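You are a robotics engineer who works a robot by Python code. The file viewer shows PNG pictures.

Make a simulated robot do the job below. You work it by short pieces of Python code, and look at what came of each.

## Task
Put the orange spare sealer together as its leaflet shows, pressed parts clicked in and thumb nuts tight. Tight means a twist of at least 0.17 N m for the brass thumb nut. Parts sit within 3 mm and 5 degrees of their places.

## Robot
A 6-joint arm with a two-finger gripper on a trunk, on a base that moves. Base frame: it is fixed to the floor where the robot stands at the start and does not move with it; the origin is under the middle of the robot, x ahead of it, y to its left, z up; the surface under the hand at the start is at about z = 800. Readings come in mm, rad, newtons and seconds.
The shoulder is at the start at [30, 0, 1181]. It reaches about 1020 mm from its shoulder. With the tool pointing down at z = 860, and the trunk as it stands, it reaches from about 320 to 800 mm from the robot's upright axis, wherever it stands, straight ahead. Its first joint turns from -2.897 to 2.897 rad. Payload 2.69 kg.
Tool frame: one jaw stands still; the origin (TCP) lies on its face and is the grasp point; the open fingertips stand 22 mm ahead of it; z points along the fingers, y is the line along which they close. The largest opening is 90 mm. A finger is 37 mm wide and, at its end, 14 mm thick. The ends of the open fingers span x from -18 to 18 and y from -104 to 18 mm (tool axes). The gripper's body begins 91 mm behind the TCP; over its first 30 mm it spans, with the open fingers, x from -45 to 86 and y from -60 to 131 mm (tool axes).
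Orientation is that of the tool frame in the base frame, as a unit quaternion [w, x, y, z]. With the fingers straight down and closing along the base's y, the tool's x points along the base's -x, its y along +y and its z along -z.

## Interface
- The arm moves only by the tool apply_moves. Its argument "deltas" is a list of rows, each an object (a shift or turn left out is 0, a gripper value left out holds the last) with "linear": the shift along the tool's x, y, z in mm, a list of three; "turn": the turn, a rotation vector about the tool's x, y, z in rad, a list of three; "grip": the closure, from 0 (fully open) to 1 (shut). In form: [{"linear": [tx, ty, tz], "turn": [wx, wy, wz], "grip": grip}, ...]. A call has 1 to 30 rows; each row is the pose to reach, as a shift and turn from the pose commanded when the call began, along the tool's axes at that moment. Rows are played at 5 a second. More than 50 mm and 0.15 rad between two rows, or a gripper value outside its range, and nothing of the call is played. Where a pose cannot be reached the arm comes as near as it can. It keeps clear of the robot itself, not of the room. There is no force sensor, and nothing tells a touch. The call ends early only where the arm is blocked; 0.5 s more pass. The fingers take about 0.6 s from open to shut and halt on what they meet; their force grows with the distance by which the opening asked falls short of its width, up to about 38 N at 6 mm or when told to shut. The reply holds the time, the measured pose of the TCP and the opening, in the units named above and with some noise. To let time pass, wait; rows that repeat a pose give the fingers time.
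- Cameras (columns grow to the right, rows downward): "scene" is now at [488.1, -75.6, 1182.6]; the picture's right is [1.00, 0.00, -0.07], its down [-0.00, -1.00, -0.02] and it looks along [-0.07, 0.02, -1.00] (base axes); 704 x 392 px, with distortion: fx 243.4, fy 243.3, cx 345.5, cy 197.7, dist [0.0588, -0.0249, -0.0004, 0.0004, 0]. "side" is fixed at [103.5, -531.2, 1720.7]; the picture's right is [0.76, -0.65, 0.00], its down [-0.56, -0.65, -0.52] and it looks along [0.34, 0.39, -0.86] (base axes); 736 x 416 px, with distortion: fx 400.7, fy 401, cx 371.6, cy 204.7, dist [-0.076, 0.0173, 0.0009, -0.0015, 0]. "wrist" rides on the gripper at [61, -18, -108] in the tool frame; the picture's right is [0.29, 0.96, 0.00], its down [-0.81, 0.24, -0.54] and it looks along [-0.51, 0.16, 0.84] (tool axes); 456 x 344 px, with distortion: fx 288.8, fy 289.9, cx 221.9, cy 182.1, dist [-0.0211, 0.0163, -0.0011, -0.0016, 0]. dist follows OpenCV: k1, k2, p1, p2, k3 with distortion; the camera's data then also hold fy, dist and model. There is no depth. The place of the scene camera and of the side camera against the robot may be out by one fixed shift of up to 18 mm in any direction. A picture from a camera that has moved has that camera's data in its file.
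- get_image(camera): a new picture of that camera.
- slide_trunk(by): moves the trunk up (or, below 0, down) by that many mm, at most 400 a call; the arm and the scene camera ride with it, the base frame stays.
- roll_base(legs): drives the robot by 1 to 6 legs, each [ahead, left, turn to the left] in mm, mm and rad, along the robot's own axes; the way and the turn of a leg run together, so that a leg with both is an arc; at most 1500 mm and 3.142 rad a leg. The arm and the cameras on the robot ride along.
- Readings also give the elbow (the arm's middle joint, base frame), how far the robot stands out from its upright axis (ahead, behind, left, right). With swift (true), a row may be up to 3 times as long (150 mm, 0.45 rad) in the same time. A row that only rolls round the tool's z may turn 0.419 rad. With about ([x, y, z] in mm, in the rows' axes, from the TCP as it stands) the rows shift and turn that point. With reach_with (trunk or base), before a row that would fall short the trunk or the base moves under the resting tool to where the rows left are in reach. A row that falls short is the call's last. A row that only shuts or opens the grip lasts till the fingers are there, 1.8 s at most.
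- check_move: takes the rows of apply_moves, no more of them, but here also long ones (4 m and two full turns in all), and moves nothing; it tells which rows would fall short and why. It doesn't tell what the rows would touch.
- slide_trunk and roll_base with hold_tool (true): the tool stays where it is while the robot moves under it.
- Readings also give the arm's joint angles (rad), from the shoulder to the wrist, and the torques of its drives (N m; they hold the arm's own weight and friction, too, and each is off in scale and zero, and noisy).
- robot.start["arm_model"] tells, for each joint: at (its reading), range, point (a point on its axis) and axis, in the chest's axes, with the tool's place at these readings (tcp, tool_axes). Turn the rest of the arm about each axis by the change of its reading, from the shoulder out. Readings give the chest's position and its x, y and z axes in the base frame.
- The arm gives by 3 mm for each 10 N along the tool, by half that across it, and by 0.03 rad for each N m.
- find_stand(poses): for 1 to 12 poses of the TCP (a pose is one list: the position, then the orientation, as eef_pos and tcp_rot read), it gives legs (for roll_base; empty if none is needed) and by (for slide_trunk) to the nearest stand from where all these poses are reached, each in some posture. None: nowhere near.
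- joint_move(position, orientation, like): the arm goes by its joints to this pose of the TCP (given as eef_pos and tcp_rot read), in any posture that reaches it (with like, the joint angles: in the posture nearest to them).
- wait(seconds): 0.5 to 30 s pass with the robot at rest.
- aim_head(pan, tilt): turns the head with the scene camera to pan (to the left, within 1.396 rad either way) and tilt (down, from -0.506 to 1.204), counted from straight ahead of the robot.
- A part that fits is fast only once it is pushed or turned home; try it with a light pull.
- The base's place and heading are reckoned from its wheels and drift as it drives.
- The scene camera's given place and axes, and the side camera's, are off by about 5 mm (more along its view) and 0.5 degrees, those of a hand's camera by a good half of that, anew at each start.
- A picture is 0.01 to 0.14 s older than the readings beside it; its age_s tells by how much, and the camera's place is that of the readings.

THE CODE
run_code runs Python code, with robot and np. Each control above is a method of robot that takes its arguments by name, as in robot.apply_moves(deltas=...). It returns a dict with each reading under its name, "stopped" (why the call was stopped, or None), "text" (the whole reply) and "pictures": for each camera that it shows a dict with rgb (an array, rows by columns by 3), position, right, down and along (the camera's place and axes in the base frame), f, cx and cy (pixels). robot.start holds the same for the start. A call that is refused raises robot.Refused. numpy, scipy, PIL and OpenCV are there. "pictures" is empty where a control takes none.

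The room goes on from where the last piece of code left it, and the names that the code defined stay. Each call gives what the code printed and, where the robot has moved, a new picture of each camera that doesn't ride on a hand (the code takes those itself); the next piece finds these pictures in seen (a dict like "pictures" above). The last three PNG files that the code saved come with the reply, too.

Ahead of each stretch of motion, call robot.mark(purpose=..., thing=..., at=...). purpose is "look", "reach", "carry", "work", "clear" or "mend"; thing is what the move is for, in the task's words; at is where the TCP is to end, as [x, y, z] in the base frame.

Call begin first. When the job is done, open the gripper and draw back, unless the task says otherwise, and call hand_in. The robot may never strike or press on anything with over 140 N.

Request:
begin()

```text
The code runs in /workdir/runs/start0.
time_s: 0.0
eef_pos: [495.5, -193.5, 1131.3]
tcp_rot: [-0.001, 0.0, 1.0, 0.0]
opening: 89.9
joint angles: [0.394, 0.333, 0.0, 1.845, 0.0, 0.962, -0.394]
joint torques: [-1.51, -20.15, 0.21, -8.76, 0.0, 0.13, 0.07]
elbow: [186.7, -65.8, 1552.7]
trunk travel left (down, up): [-250.0, 290.0]
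robot x, y, heading: [2.7, 2.2, -0.006]
stands out: [554.0, 270.0, 270.0, 300.0]
chest position: [3.5, -1.3, 1181.7]
chest axes: [[1.0, 0.0, -0.0025], [0.0, 1.0, 0.0009], [0.0025, -0.0009, 1.0]]
head pan, tilt: [0.065, -0.021]
at 0 s; pictures: scene, side
```

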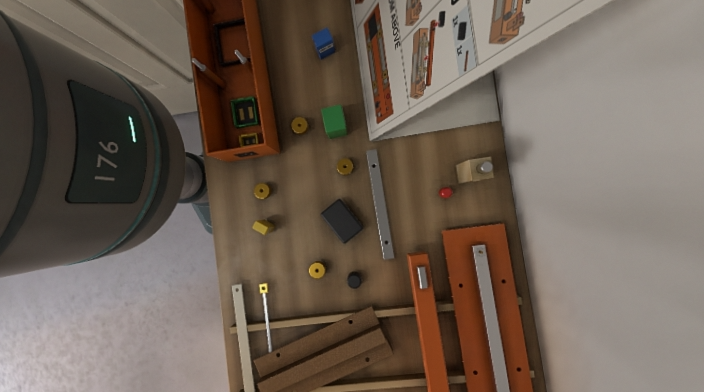

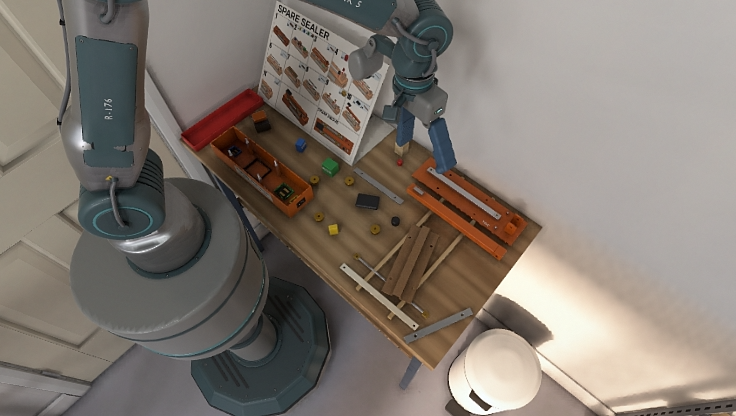

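```python
import cv2, json
from PIL import Image
print({k:(v if k not in('pictures',) else None) for k,v in robot.start.items()})
P={}
for c in ['scene','side','wrist']:
    r=robot.get_image(camera=c)
    p=r['pictures'][c]
    P[c]=p
    print(c,{k:v for k,v in p.items() if k!='rgb'})
    Image.fromarray(p['rgb']).resize((p['rgb'].shape[1]*2,p['rgb'].shape[0]*2),Image.LANCZOS).save(f'{c}.png')
```

```text
{'stopped': None, 'text': 'time_s: 0.0\neef_pos: [495.5, -193.5, 1131.3]\ntcp_rot: [-0.001, 0.0, 1.0, 0.0]\nopening: 89.9\njoint angles: [0.394, 0.333, 0.0, 1.845, 0.0, 0.962, -0.394]\njoint torques: [-1.51, -20.15, 0.21, -8.76, 0.0, 0.13, 0.07]\nelbow: [186.7, -65.8, 1552.7]\ntrunk travel left (down, up): [-250.0, 290.0]\nrobot x, y, heading: [2.7, 2.2, -0.006]\nstands out: [554.0, 270.0, 270.0, 300.0]\nchest position: [3.5, -1.3, 1181.7]\nchest axes: [[1.0, 0.0, -0.0025], [0.0, 1.0, 0.0009], [0.0025, -0.0009, 1.0]]\nhead pan, tilt: [0.065, -0.021]', 'time_s': 0.0, 'eef_pos': [495.5, -193.5, 1131.3], 'tcp_rot': [-0.001, 0.0, 1.0, 0.0], 'opening': 89.9, 'joint angles': [0.394, 0.333, 0.0, 1.845, 0.0, 0.962, -0.394], 'joint torques': [-1.51, -20.15, 0.21, -8.76, 0.0, 0.13, 0.07], 'elbow': [186.7, -65.8, 1552.7], 'trunk travel left (down, up)': [-250.0, 290.0], 'robot x, y, heading': [2.7, 2.2, -0.006], 'stands out': [554.0, 270.0, 270.0, 300.0], 'chest position': [3.5, -1.3, 1181.7], 'chest axes': [[1.0, 0.0, -0.0025], [0.0, 1.0, 0.0009], [0.0025, -0.0009, 1.0]], 'head pan, tilt': [0.065, -0.021], 'pictures': None, 'arm_model': {'at': [0.39375, 0.33371, 0.0, 1.84499, 0.00052, 0.9615, -0.3941], 'range': [[-2.86234, 2.86234], [-1.46608, 2.05949], [0.0, 0.0], [0.03491, 2.56563], [-2.86234, 2.86234], [-2.00713, 2.00713], [-3.00197, 3.00197]], 'point': [[27.4, 0.9, -172.4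], [27.0, 1.1, 0.7], [63.5, -14.1, 115.8], [183.2, -63.9, 371.5], [295.0, -110.3, 335.9], [488.3, -190.6, 191.0], [488.6, -190.7, 121.0]], 'axis': [[0.0025, -0.0009, -1.0], [0.3836, 0.9235, 0.0001], [0.0, 0.0, 0.0], [0.3836, 0.9235, 0.0001], [0.7596, -0.3155, -0.5688], [0.3839, 0.9234, 0.0006], [0.0041, -0.0011, -1.0]], 'slides': [False, False, False, False, False, False, False], 'tcp': [489.3, -190.9, -47.0], 'tool_axes': [[-1.0, -0.0001, -0.0041], [-0.0001, 1.0, -0.0011], [0.0041, -0.0011, -1.0]]}}
scene {'position': array([ 488.1,  -75.6, 1182.6]), 'right': array([ 9.979e-01,  1.000e-04, -6.500e-02]), 'down': array([-0.0013, -0.9998, -0.0215]), 'along': array([-0.065 ,  0.0216, -0.9977]), 'f': 243.4, 'cx': 345.5, 'cy': 197.7, 'fy': 243.3, 'dist': array([ 0.0588, -0.0249, -0.0004,  0.0004,  0.    ]), 'model': 'radial', 'age_s': 0.04}
side {'position': array([ 103.5, -531.2, 1720.7]), 'right': array([ 0.7559, -0.6547,  0.    ]), 'down': array([-0.5609, -0.6476, -0.5158]), 'along': array([ 0.3376,  0.3899, -0.8567]), 'f': 400.7, 'cx': 371.6, 'cy': 204.7, 'fy': 401.0, 'dist': array([-0.076 ,  0.0173,  0.0009, -0.0015,  0.    ]), 'model': 'radial', 'age_s': 0.048}
wrist {'position': array([ 435.4, -212. , 1239.7]), 'right': array([-0.288 ,  0.9576,  0.0012]), 'down': array([0.8095, 0.2428, 0.5346]), 'along': array([ 0.5117,  0.1549, -0.8451]), 'f': 288.8, 'cx': 221.9, 'cy': 182.1, 'fy': 289.9, 'dist': array([-0.0211,  0.0163, -0.0011, -0.0016,  0.    ]), 'model': 'radial', 'age_s': 0.024}
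at 0 s; pictures: scene.png, side.png, wrist.png
```

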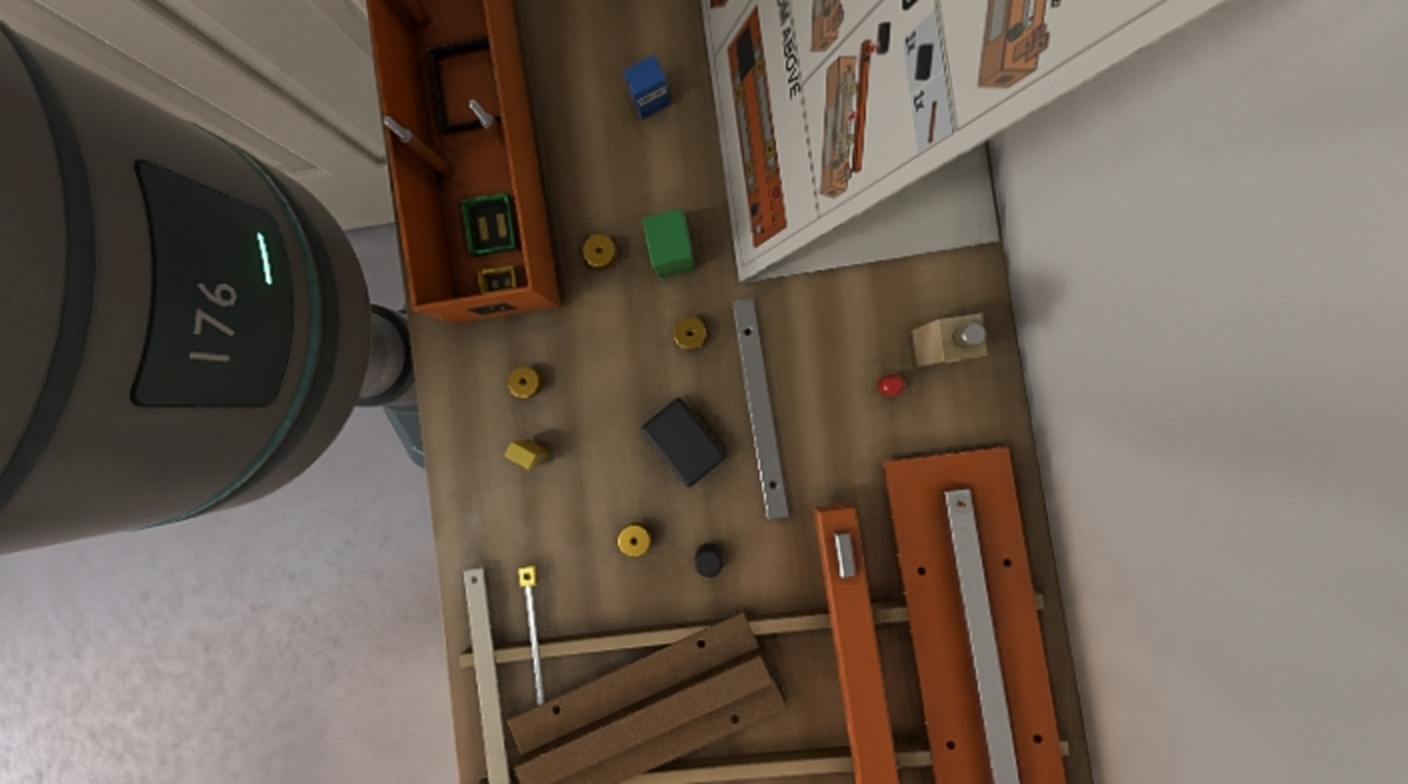

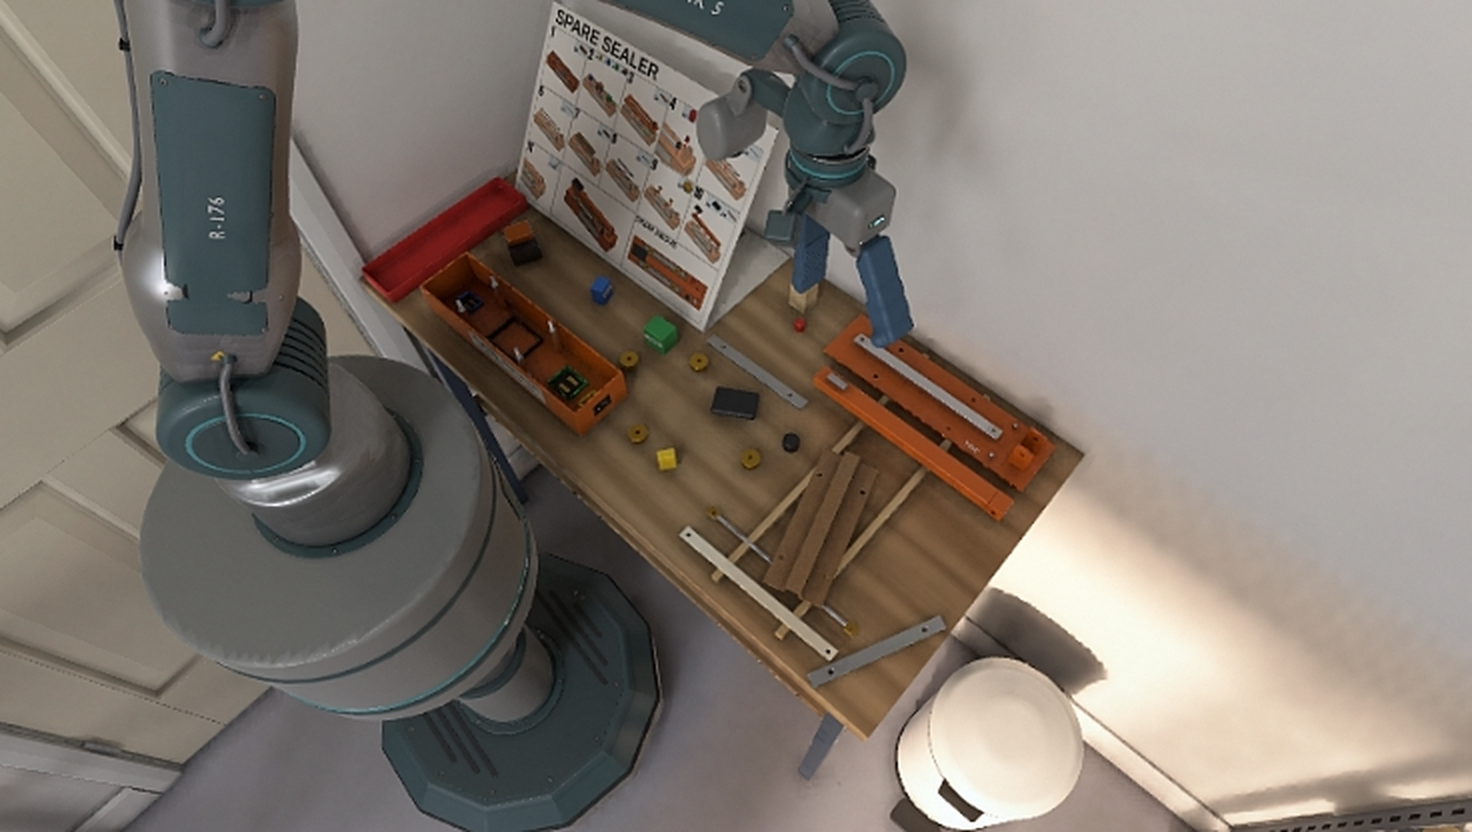

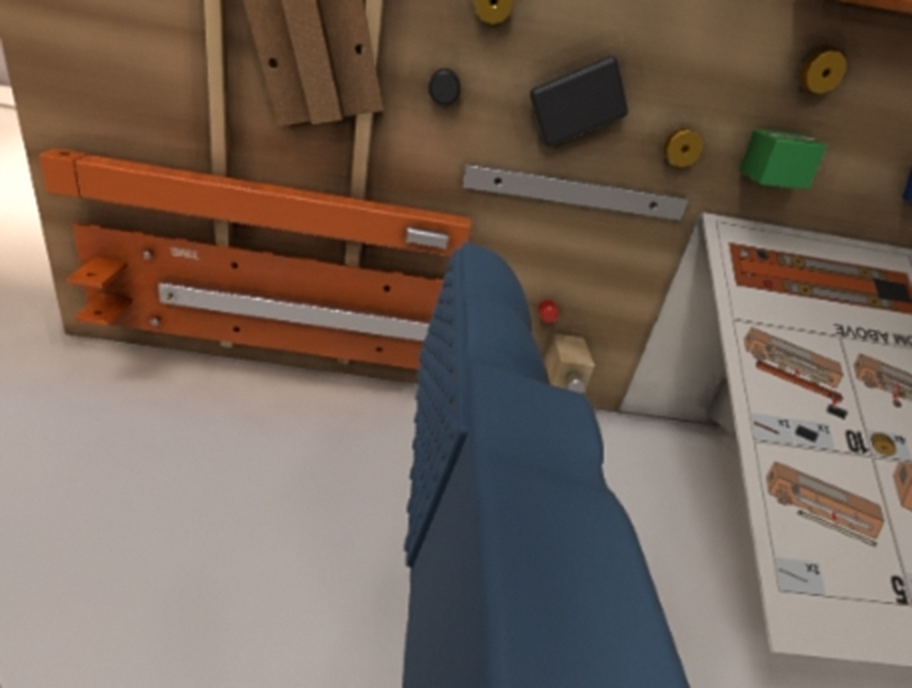

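```python
from scipy.spatial.transform import Rotation as Rot
def Kd(p):
    return np.array([[p['f'],0,p['cx']],[0,p.get('fy',p['f']),p['cy']],[0,0,1.]]), np.array(p['dist'],float)
def Rc(p):
    R=np.array([p['right'],p['down'],p['along']],float)
    u,s,vt=np.linalg.svd(R); return u@vt
def proj(p,X):
    X=np.atleast_2d(np.array(X,float)); K,d=Kd(p)
    Xc=(X-p['position'])@Rc(p).T
    uv,_=cv2.projectPoints(Xc,np.zeros(3),np.zeros(3),K,d)
    return uv.reshape(-1,2)
def ray(p,uv):
    uv=np.atleast_2d(np.array(uv,float)); K,d=Kd(p)
    n=cv2.undistortPointsIter(uv.reshape(-1,1,2),K,d,None,None,(3,50,1e-9)).reshape(-1,2)
    D=np.c_[n,np.ones(len(n))]@Rc(p)
    return D/np.linalg.norm(D,axis=1,keepdims=True)
def onz(p,uv,z):
    D=ray(p,uv); t=(z-p['position'][2])/D[:,2]
    return p['position']+D*t[:,None]
def tri(obs):
    A=np.zeros((3,3));b=np.zeros(3);L=[]
    for p,uv in obs:
        d=ray(p,uv)[0];M=np.eye(3)-np.outer(d,d);A+=M;b+=M@p['position'];L.append((M,p['position']))
    X=np.linalg.solve(A,b)
    return X,[round(float(np.linalg.norm(M@(X-c))),2) for M,c in L]
def crop(p,box,s,name,grid=True):
    x0,y0,x1,y1=box
    im=p['rgb'] if isinstance(p,dict) else p
    M=np.array([[s,0,-x0*s],[0,s,-y0*s]],float)
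    o=cv2.warpAffine(im,M,(int((x1-x0)*s),int((y1-y0)*s)),flags=cv2.INTER_CUBIC)
    o=np.ascontiguousarray(o)
    if grid:
        st=10 if (x1-x0)<=150 else (20 if (x1-x0)<=320 else 50)
        for x in range(int(np.ceil(x0/st))*st,int(x1),st):
            X=int((x-x0)*s);cv2.line(o,(X,0),(X,8),(0,255,255),1);cv2.putText(o,str(x),(X+2,20),0,0.4,(0,255,255),1)
        for y in range(int(np.ceil(y0/st))*st,int(y1),st):
            Y=int((y-y0)*s);cv2.line(o,(0,Y),(8,Y),(0,255,255),1);cv2.putText(o,str(y),(10,Y+4),0,0.4,(0,255,255),1)
    if name: Image.fromarray(o).save(name)
    return o
np.set_printoptions(precision=2,suppress=True)
print(proj(P['side'],[P['scene']['position'],P['wrist']['position'],[495.5,-193.5,1131.3]]))
# some triangulations
for n,a,b in [('nut1',(299.5,125),(314.5,179.5)),('nut2',(345,166),(349.5,181)),('nut3',(261.5,190.5),(319,216.5)),('nut4',(317,270),(375.5,229)),('leafcorner',(370,140),(352.5,165)),('red',(446,192),(400,162))]:
    print(n,tri([(P['scene'],a),(P['side'],b)]))
for uv in [(278,1),(256,95),(352.5,165),(390,64)]:
    print(onz(P['side'],uv,800),ray(P['side'],uv))
crop(P['side'],(240,0,420,180),6,'a.png')
```

```text
[[367.65  83.94]
 [397.35 115.62]
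 [410.64 134.8 ]]
nut1 (array([394.08,  43.15, 817.31]), [0.05, 0.05])
nut2 (array([464.13, -20.29, 813.45]), [1.28, 1.28])
nut3 (array([334.16, -56.32, 814.23]), [0.07, 0.07])
nut4 (array([ 421.18, -178.19,  811.62]), [0.91, 0.91])
leafcorner (array([503.01,  16.57, 815.77]), [3.07, 3.07])
red (array([616.29, -59.95, 805.86]), [2.0, 2.0])
[[806.38 850.89 800.  ]] [[ 0.39  0.77 -0.51]]
[[454.98 449.09 800.  ]] [[ 0.25  0.71 -0.66]]
[[511.72  23.44 800.  ]] [[ 0.36  0.48 -0.8 ]]
[[884.74 273.65 800.  ]] [[ 0.54  0.55 -0.63]]
at 0 s; pictures: a.png
```

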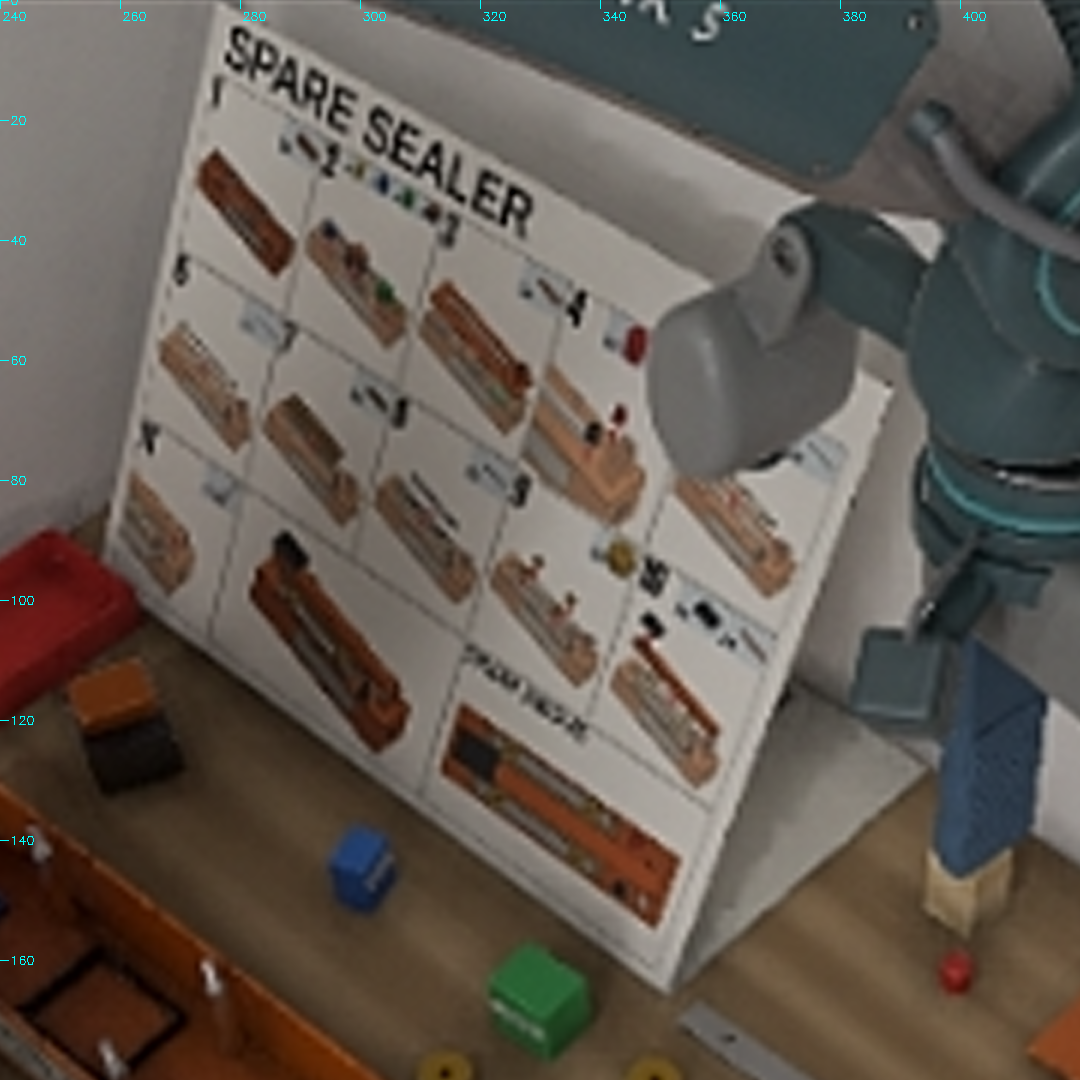

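```python
import pickle
ALL=[]
def snap(c,n=6,tag=None):
    ims=[]
    for i in range(n):
        r=robot.get_image(camera=c); p=r['pictures'][c]; ims.append(p['rgb'].astype(np.float32))
    p=dict(p); p['rgb']=np.clip(np.mean(ims,0)+0.5,0,255).astype(np.uint8)
    p['eef']=np.array(r['eef_pos']) if 'eef_pos' in r else None; p['rot']=r.get('tcp_rot'); p['cam']=c; p['tag']=tag
    ALL.append(p)
    if tag: P[tag]=p
    return p
s0=snap('scene',10,'s0'); d0=snap('side',16,'d0'); w0=snap('wrist',10,'w0')
print(robot.get_image(camera='side')['text'])
robot.mark(purpose='look',thing='parts of the sealer',at=[495.5,-193.5,1131.3])
r=robot.aim_head(pan=0.065,tilt=0.55)
print(r['text'])
s1=snap('scene',10,'s1'); print({k:v for k,v in s1.items() if k!='rgb'})
crop(s1,(0,0,704,392),2,'a.png')
```

```text
taken
time_s: 1.4
eef_pos: [495.7, -193.6, 1131.0]
tcp_rot: [-0.001, 0.0, 1.0, 0.001]
opening: 89.9
joint angles: [0.394, 0.335, 0.0, 1.843, 0.002, 0.963, -0.394]
joint torques: [-1.78, -19.8, 0.22, -8.68, -0.06, 0.07, 0.1]
elbow: [185.8, -67.1, 1553.0]
trunk travel left (down, up): [-250.0, 290.0]
robot x, y, heading: [2.7, 2.2, -0.006]
stands out: [554.0, 270.0, 270.0, 300.0]
chest position: [3.5, -1.3, 1181.7]
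chest axes: [[1.0, 0.0, -0.0026], [0.0, 1.0, 0.0009], [0.0026, -0.0009, 1.0]]
head pan, tilt: [0.065, 0.548]
{'position': array([ 488.5, -139.9, 1185. ]), 'right': array([ 1.  ,  0.  , -0.07]), 'down': array([ 0.03, -0.85,  0.52]), 'along': array([-0.06, -0.52, -0.85]), 'f': 243.4, 'cx': 345.5, 'cy': 197.7, 'fy': 243.3, 'dist': array([ 0.06, -0.02, -0.  ,  0.  ,  0.  ]), 'model': 'radial', 'age_s': 0.054, 'eef': None, 'rot': None, 'cam': 'scene', 'tag': 's1'}
at 1 s; pictures: scene, side, a.png
```

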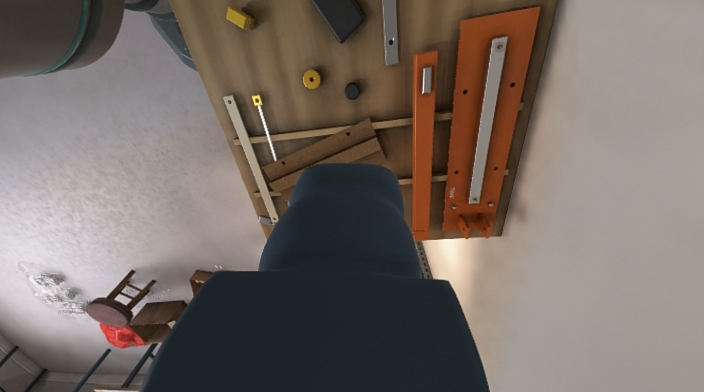

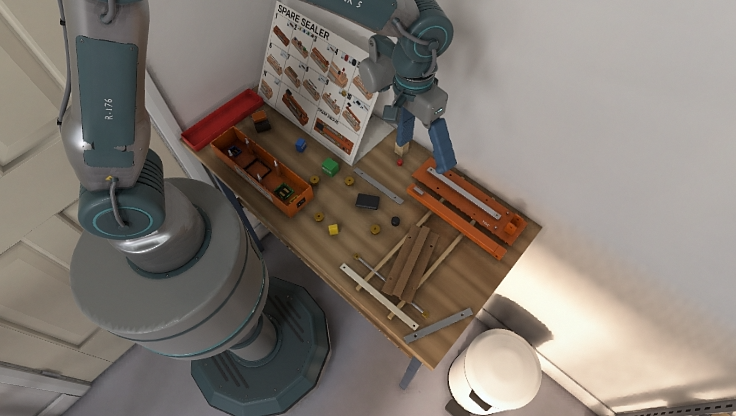

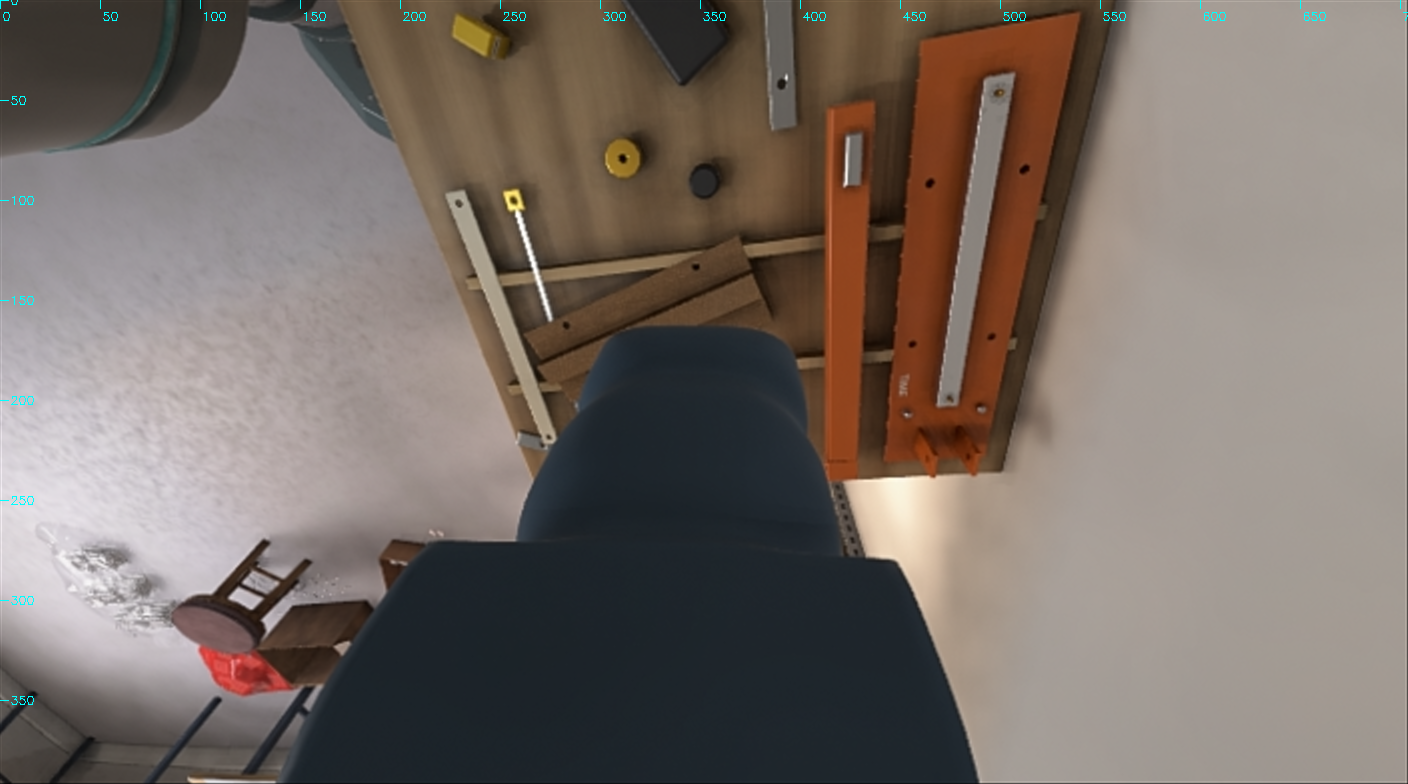

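```python
crop(d0,(340,10,480,190),6,'a.png')
crop(d0,(170,80,420,270),5,'b.png')
crop(d0,(320,150,560,380),5,'c.png')
# leaflet right edge: plane through scene cam & two pixels of that edge
n=np.cross(ray(s0,(371,140))[0],ray(s0,(612,0))[0])
d=ray(d0,(388.5,64))[0]; t=n@(s0['position']-d0['position'])/(n@d); print('top right',d0['position']+t*d)
d=ray(d0,(351.5,165))[0]; t=n@(s0['position']-d0['position'])/(n@d); print('bot right',d0['position']+t*d)
print(onz(d0,[(257.5,95),(351.5,165)],808))
print(tri([(s0,(371,140)),(w0,(351.5,107)),(d0,(351.5,165))]))
print(tri([(w0,(386,326)),(d0,(388.5,64))]))
```

```text
top right [ 673.35   61.3  1045.74]
bot right [514.52  32.11 788.75]
[[455.58 437.3  808.  ]
 [506.03  20.47 808.  ]]
(array([506.3 ,  19.53, 808.73]), [3.68, 4.42, 0.78])
(array([ 662.28,   43.7 , 1063.1 ]), [4.25, 4.25])
at 1 s; pictures: a.png, b.png, c.png
```

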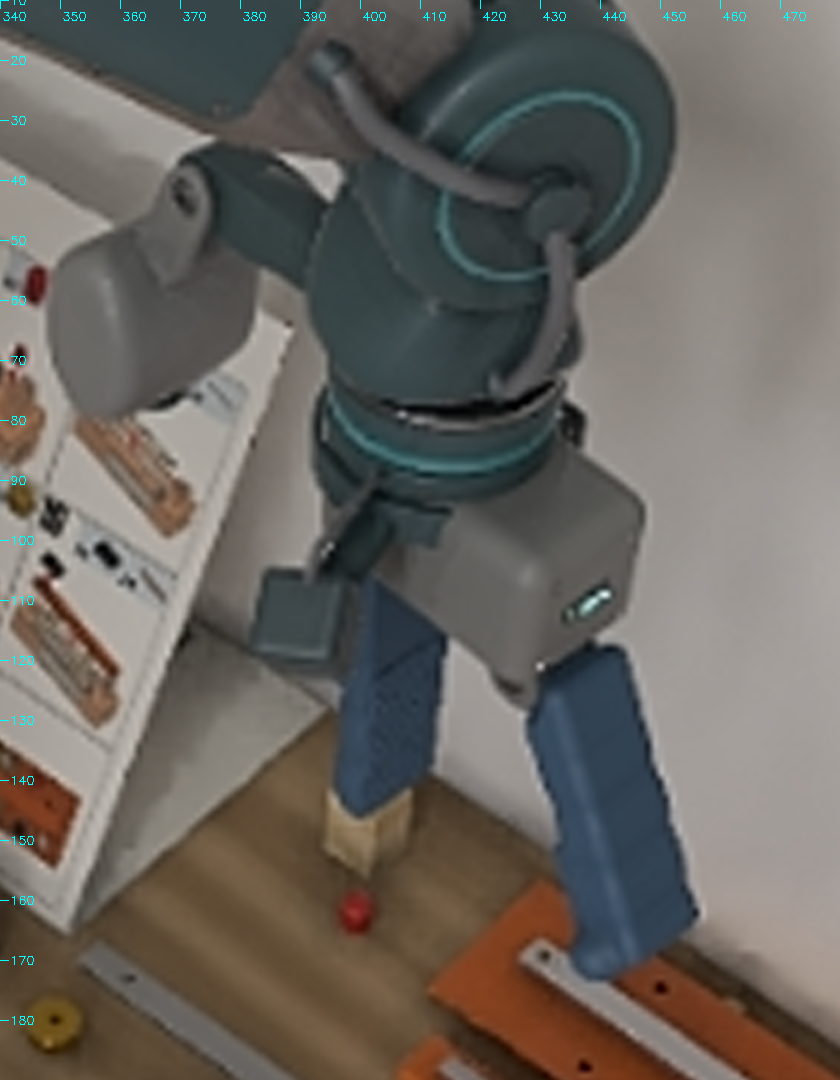

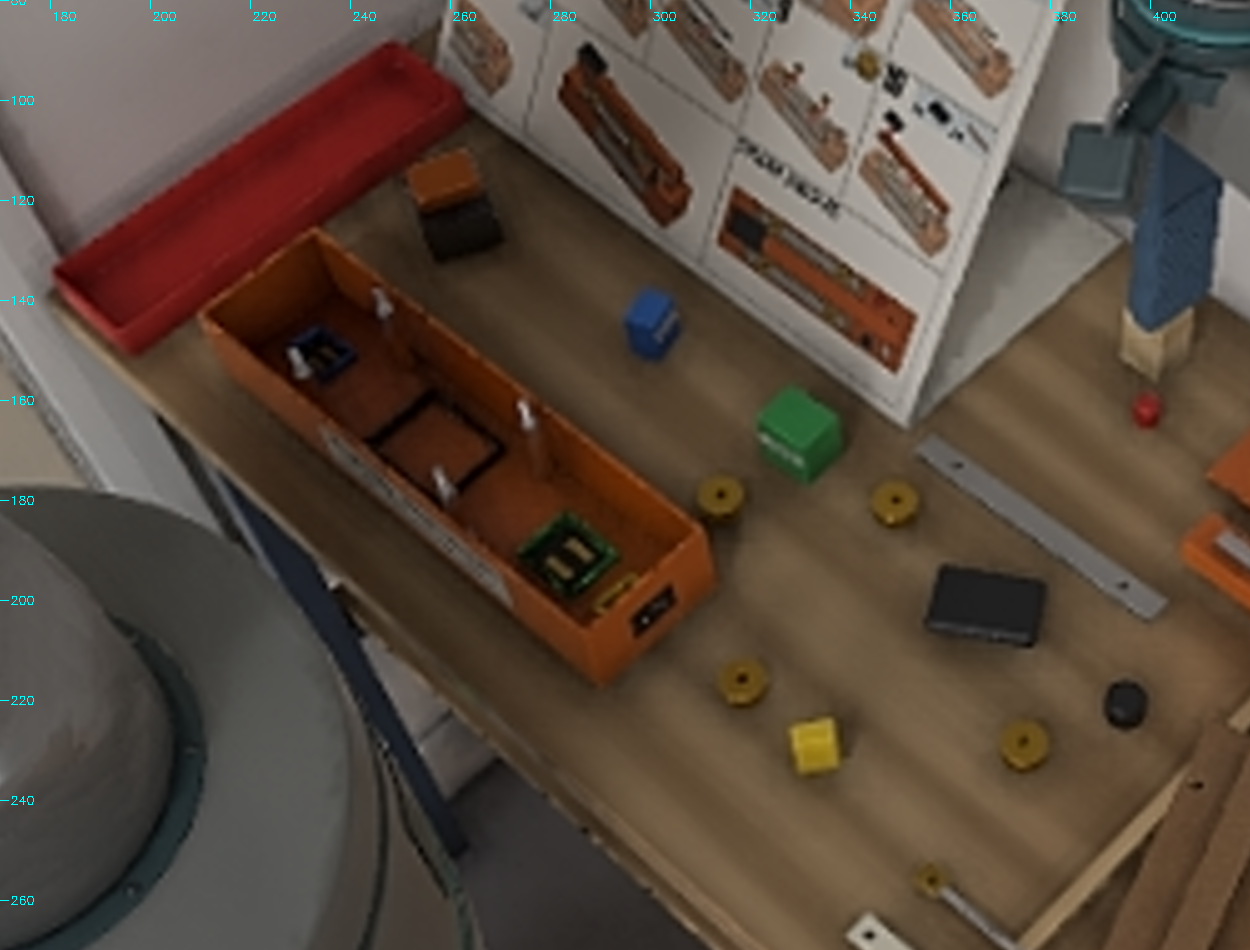

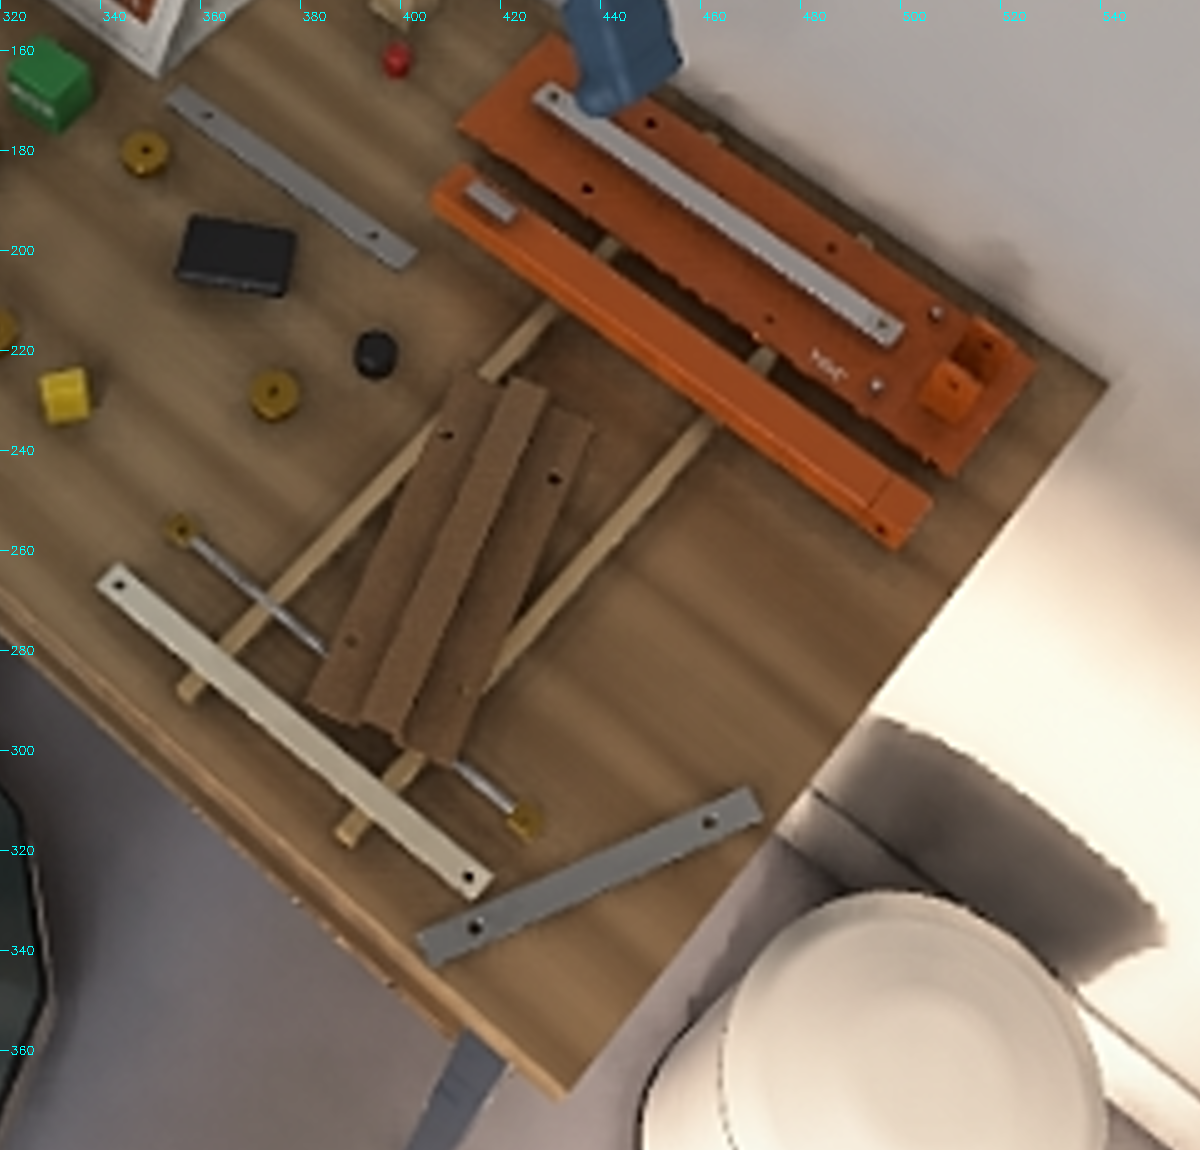

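```python
def q2R(q): return Rot.from_quat([q[1],q[2],q[3],q[0]]).as_matrix()
def R2q(R):
    q=Rot.from_matrix(R).as_quat(); return [float(q[3]),float(q[0]),float(q[1]),float(q[2])]
R0=np.array([[-1,0,0],[0,1,0],[0,0,-1.]])
def Rz(a): return Rot.from_rotvec([0,0,a]).as_matrix()
def Ry(a): return Rot.from_rotvec([0,a,0]).as_matrix()
def Rx(a): return Rot.from_rotvec([a,0,0]).as_matrix()
def Rd(yaw): return Rz(yaw)@R0
class St: pass
S=St(); S.p=np.array([495.6,-193.55,1131.15]); S.R=R0.copy(); S.g=0.0; S.last=r
def ang(A,B): return np.linalg.norm(Rot.from_matrix(A.T@B).as_rotvec())
def lerp(a,b,t):
    return (a[0]+(b[0]-a[0])*t, a[1]@Rot.from_rotvec(Rot.from_matrix(a[1].T@b[1]).as_rotvec()*t).as_matrix(), a[2]+(b[2]-a[2])*t)
def plan(wps,v=42,w=0.13,blend=40,ease=True):
    """wps: (pos,R,grip[,speed mm/row]) ; returns list of poses"""
    W=[(S.p.copy(),S.R.copy(),S.g)]; V=[]
    for q in wps:
        W.append((np.array(q[0],float),W[-1][1] if q[1] is None else q[1],W[-1][2] if q[2] is None else q[2])); V.append(q[3] if len(q)>3 else v)
    dense=[W[0]]; vs=[V[0]]
    n=len(W)-1
    L=[np.linalg.norm(W[i+1][0]-W[i][0]) for i in range(n)]
    for i in range(n):
        t0=0 if i==0 else min(0.45,min(blend,0.45*L[i-1])/max(L[i],1e-6))
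        t1=1 if i==n-1 else 1-min(0.45,min(blend,0.45*L[i+1])/max(L[i],1e-6))
        for t in np.linspace(t0,t1,30)[1:]: dense.append(lerp(W[i],W[i+1],t)); vs.append(V[i])
        if i<n-1:
            a=lerp(W[i],W[i+1],t1); c=lerp(W[i+1],W[i+2],min(0.45,min(blend,0.45*L[i])/max(L[i+1],1e-6)))
            for t in np.linspace(0,1,20)[1:]:
                dense.append(lerp(lerp(a,W[i+1],t),lerp(W[i+1],c,t),t)); vs.append(V[i]*(1-t)+V[i+1]*t)
    T=[0]
    for i in range(1,len(dense)):
        rv=Rot.from_matrix(dense[i-1][1].T@dense[i][1]).as_rotvec()
        T.append(T[-1]+max(np.linalg.norm(dense[i][0]-dense[i-1][0])/vs[i],np.linalg.norm(rv)/w,1e-9))
    T=np.array(T); tot=T[-1]
    if ease and tot>1.5:
        N=int(np.ceil(tot+1.0)); wts=np.ones(N); wts[0]=0.55; wts[-1]=0.45
    else:
        N=max(1,int(np.ceil(tot-1e-6))); wts=np.ones(N)
    ss=np.cumsum(wts)/wts.sum()*tot
    out=[]
    for s in ss:
        i=min(max(np.searchsorted(T,s),1),len(T)-1); t=(s-T[i-1])/(T[i]-T[i-1]); out.append(lerp(dense[i-1],dense[i],min(max(t,0),1)))
    return out
def rows_of(poses):
    return [{'linear':[float(x) for x in S.R.T@(p-S.p)],'turn':[float(x) for x in Rot.from_matrix(S.R.T@R).as_rotvec()],'grip':float(min(max(g,0),1))} for p,R,g in poses]
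def chk(wps,**k):
    ps=plan(wps,**k)
    if len(ps)>30: ps=[ps[int(round(i))] for i in np.linspace(0,len(ps)-1,30)]
    r=robot.check_move(deltas=rows_of(ps)); print(r['text']); return r
def state(r,pr=True):
    S.last=r; S.mp=np.array(r['eef_pos']); S.mR=q2R(r['tcp_rot']); S.op=r['opening']
    if pr: print('t',r['time_s'],'pos',S.mp,'err',S.mp-S.p,'rerr',np.round(Rot.from_matrix(S.mR@S.R.T).as_rotvec(),3).tolist(),'open',S.op,'stop',r['stopped'],'\n  q',r['joint angles'],'tq',r['joint torques'])
def play(poses,pr=True,**k):
    while poses:
        m=30
        while m>1 and any(ang(S.R,q[1])>3.0 for q in poses[:m]): m-=1
        ch,poses=poses[:m],poses[m:]
        r=robot.apply_moves(deltas=rows_of(ch),**k)
        S.p,S.R,S.g=ch[-1][0].copy(),ch[-1][1].copy(),ch[-1][2]
        state(r,pr and not poses)
        if r['stopped'] or 'short' in r['text']:
            print('!!!',r['text']); raise RuntimeError('stopped')
    return r
def go(wps,pr=True,**k): return play(plan(wps,**k),pr)
def mark(p,t,at): robot.mark(purpose=p,thing=t,at=[float(x) for x in at])
YAW=0.12
Rl=Rz(YAW)@Ry(-0.40)@R0
print(Rl)
wp=[((430,-20,1110),Rz(0.06)@Ry(-0.2)@R0,0),((450,150,1040),Rl,0)]
chk(wp)
```

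```text
[[-0.91 -0.12  0.39]
 [-0.11  0.99  0.05]
 [-0.39  0.   -0.92]]
every row is in reach
at 1 s; pictures: scene, side
```

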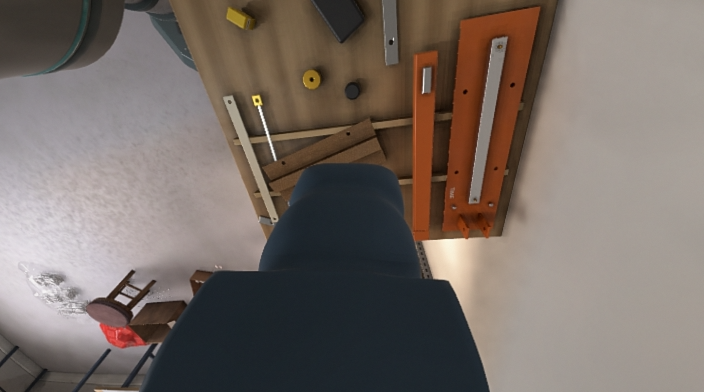

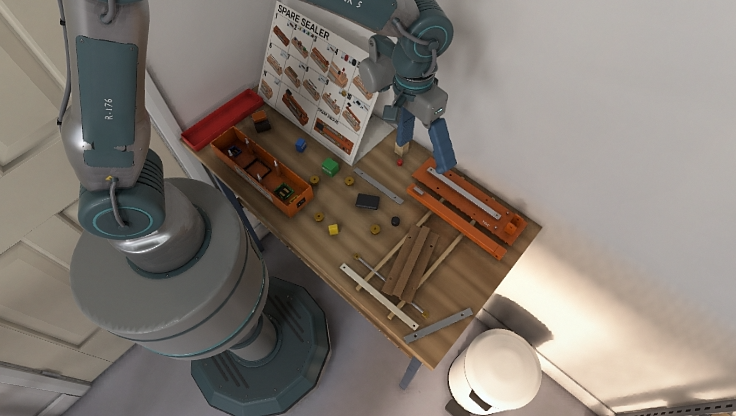

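```python
def snap(c,n=6,tag=None):
    ims=[]
    for i in range(n):
        r=robot.get_image(camera=c); p=r['pictures'][c]; ims.append(p['rgb'].astype(np.float32))
    p=dict(p); p['rgb']=np.clip(np.mean(ims,0)+0.5,0,255).astype(np.uint8)
    p['cmd']=(S.p.copy(),S.R.copy()); p['rd']={k:v for k,v in S.last.items() if k not in('pictures','text')}; p['cam']=c; p['tag']=tag
    ALL.append(p)
    if tag: P[tag]=p
    return p
def cam(p): print(p['tag'],p['position'],np.round(Rc(p),3).tolist())
mark('look','leaflet',(450,150,1040))
r=robot.aim_head(pan=-0.6,tilt=0.0); state(r)
s2=snap('scene',6,'s2'); cam(s2)
go(wp)
s3=snap('scene',12,'s3'); cam(s3); w3=snap('wrist',12,'w3'); cam(w3)
crop(s3,(0,0,704,392),2,'a.png'); crop(w3,(0,0,456,344),3,'b.png')
```

```text
t 2.8 pos [ 495.7 -193.6 1131. ] err [ 0.1  -0.05 -0.15] rerr [0.002, 0.002, 0.0] open 89.9 stop None 
  q [0.394, 0.335, 0.0, 1.843, 0.002, 0.963, -0.394] tq [-0.91, -20.3, 0.2, -8.81, -0.02, -0.02, 0.09]
s2 [ 558.3  -78.2 1200.8] [[0.827, -0.001, 0.562], [-0.001, -1.0, -0.001], [0.562, 0.0, -0.827]]
t 5.9 pos [ 448.4  150.7 1039.9] err [-1.6  0.7 -0.1] rerr [0.0, 0.003, -0.002] open 89.9 stop None 
  q [-0.405, 0.236, 0.0, 2.384, -0.684, 0.176, 0.944] tq [-1.3, -14.94, 1.0, -6.45, -0.08, -0.38, -0.03]
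s3 [ 466.3  268.3 1130.4] [[0.54, 0.063, 0.839], [0.115, -0.993, 0.001], [0.834, 0.096, -0.544]]
w3 [ 354.8  121.1 1116.9] [[-0.375, 0.92, -0.112], [0.505, 0.304, 0.808], [0.777, 0.246, -0.579]]
at 6 s; pictures: scene, side, a.png, b.png
```

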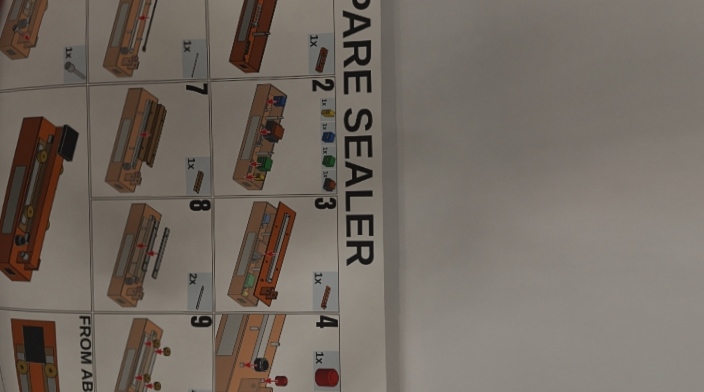

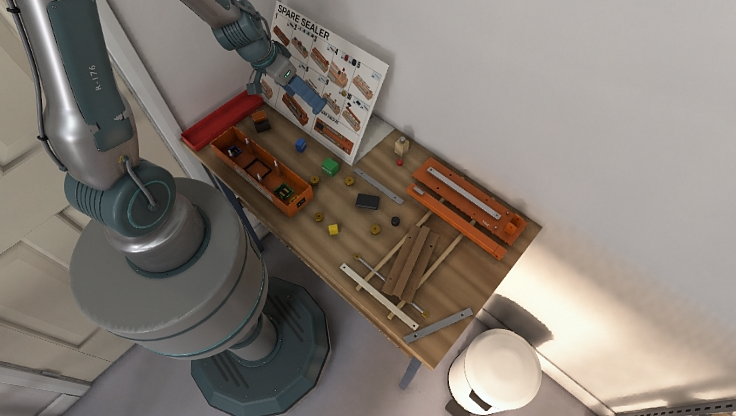

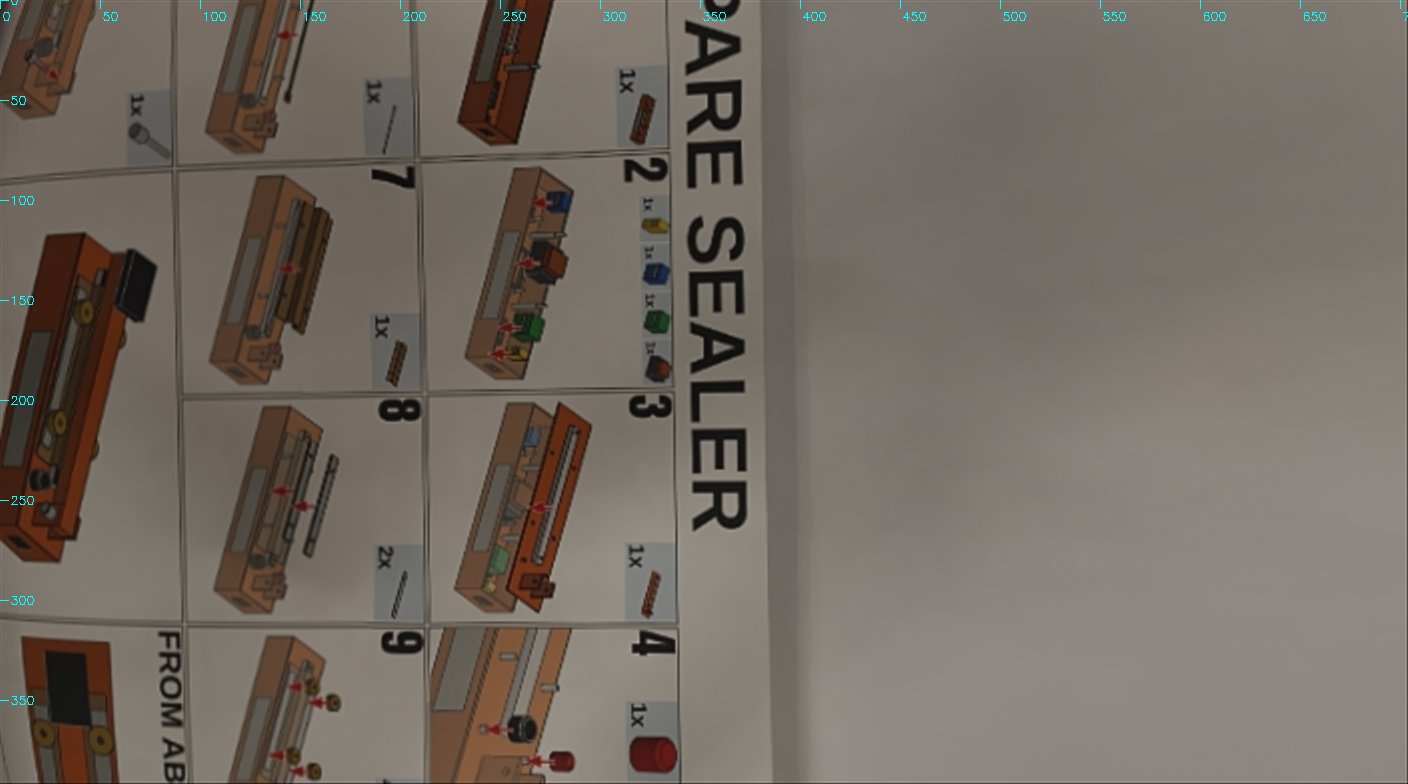

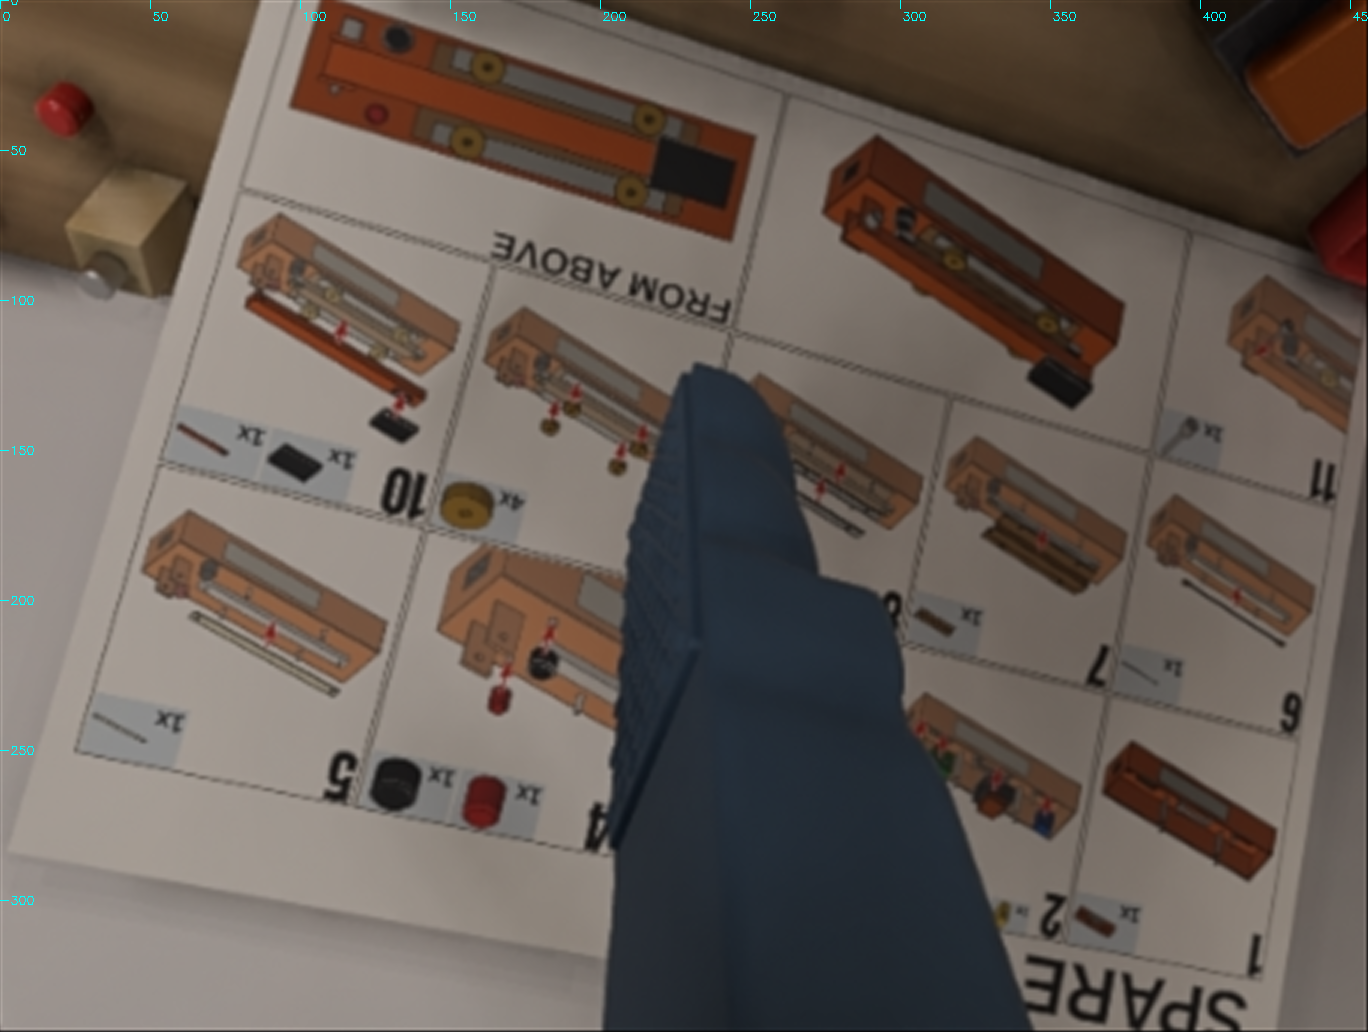

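```python
LO=np.array([456,437,808.]); LU=np.array([50,-417,0.]); LU/=np.linalg.norm(LU); LV=np.array([156,24,255.]); LV-=LU*(LV@LU); LV/=np.linalg.norm(LV)
def warp(p,O,U,V,u0,u1,v0,v1,s,gain=1.0):
    us=np.arange(u0,u1,1/s); vs=np.arange(v1,v0,-1/s)
    uu,vv=np.meshgrid(us,vs); X=O+uu[...,None]*U+vv[...,None]*V
    Xc=(X-p['position'])@Rc(p).T
    x=Xc[...,0]/Xc[...,2]; y=Xc[...,1]/Xc[...,2]; k1,k2,p1,p2,k3=p['dist']; r2=x*x+y*y
    f=1+k1*r2+k2*r2*r2
    xd=x*f+2*p1*x*y+p2*(r2+2*x*x); yd=y*f+p1*(r2+2*y*y)+2*p2*x*y
    mx=(xd*p['f']+p['cx']).astype(np.float32); my=(yd*p['fy']+p['cy']).astype(np.float32)
    bad=(Xc[...,2]<=0)|(r2>3.2); mx[bad]=-10
    o=cv2.remap(p['rgb'],mx,my,cv2.INTER_CUBIC)
    return np.clip(o.astype(float)*gain,0,255).astype(np.uint8)
def sv(o,n): Image.fromarray(o).save(n)
sv(warp(s3,LO,LU,LV,30,320,130,290,5.5,1.7),'a.png')
sv(warp(s3,LO,LU,LV,30,320,0,190,5.5,1.9),'b.png')
sv(warp(w3,LO,LU,LV,200,440,0,290,4.5,1.4),'c.png')
```

```text
at 6 s; pictures: a.png, b.png, c.png
```

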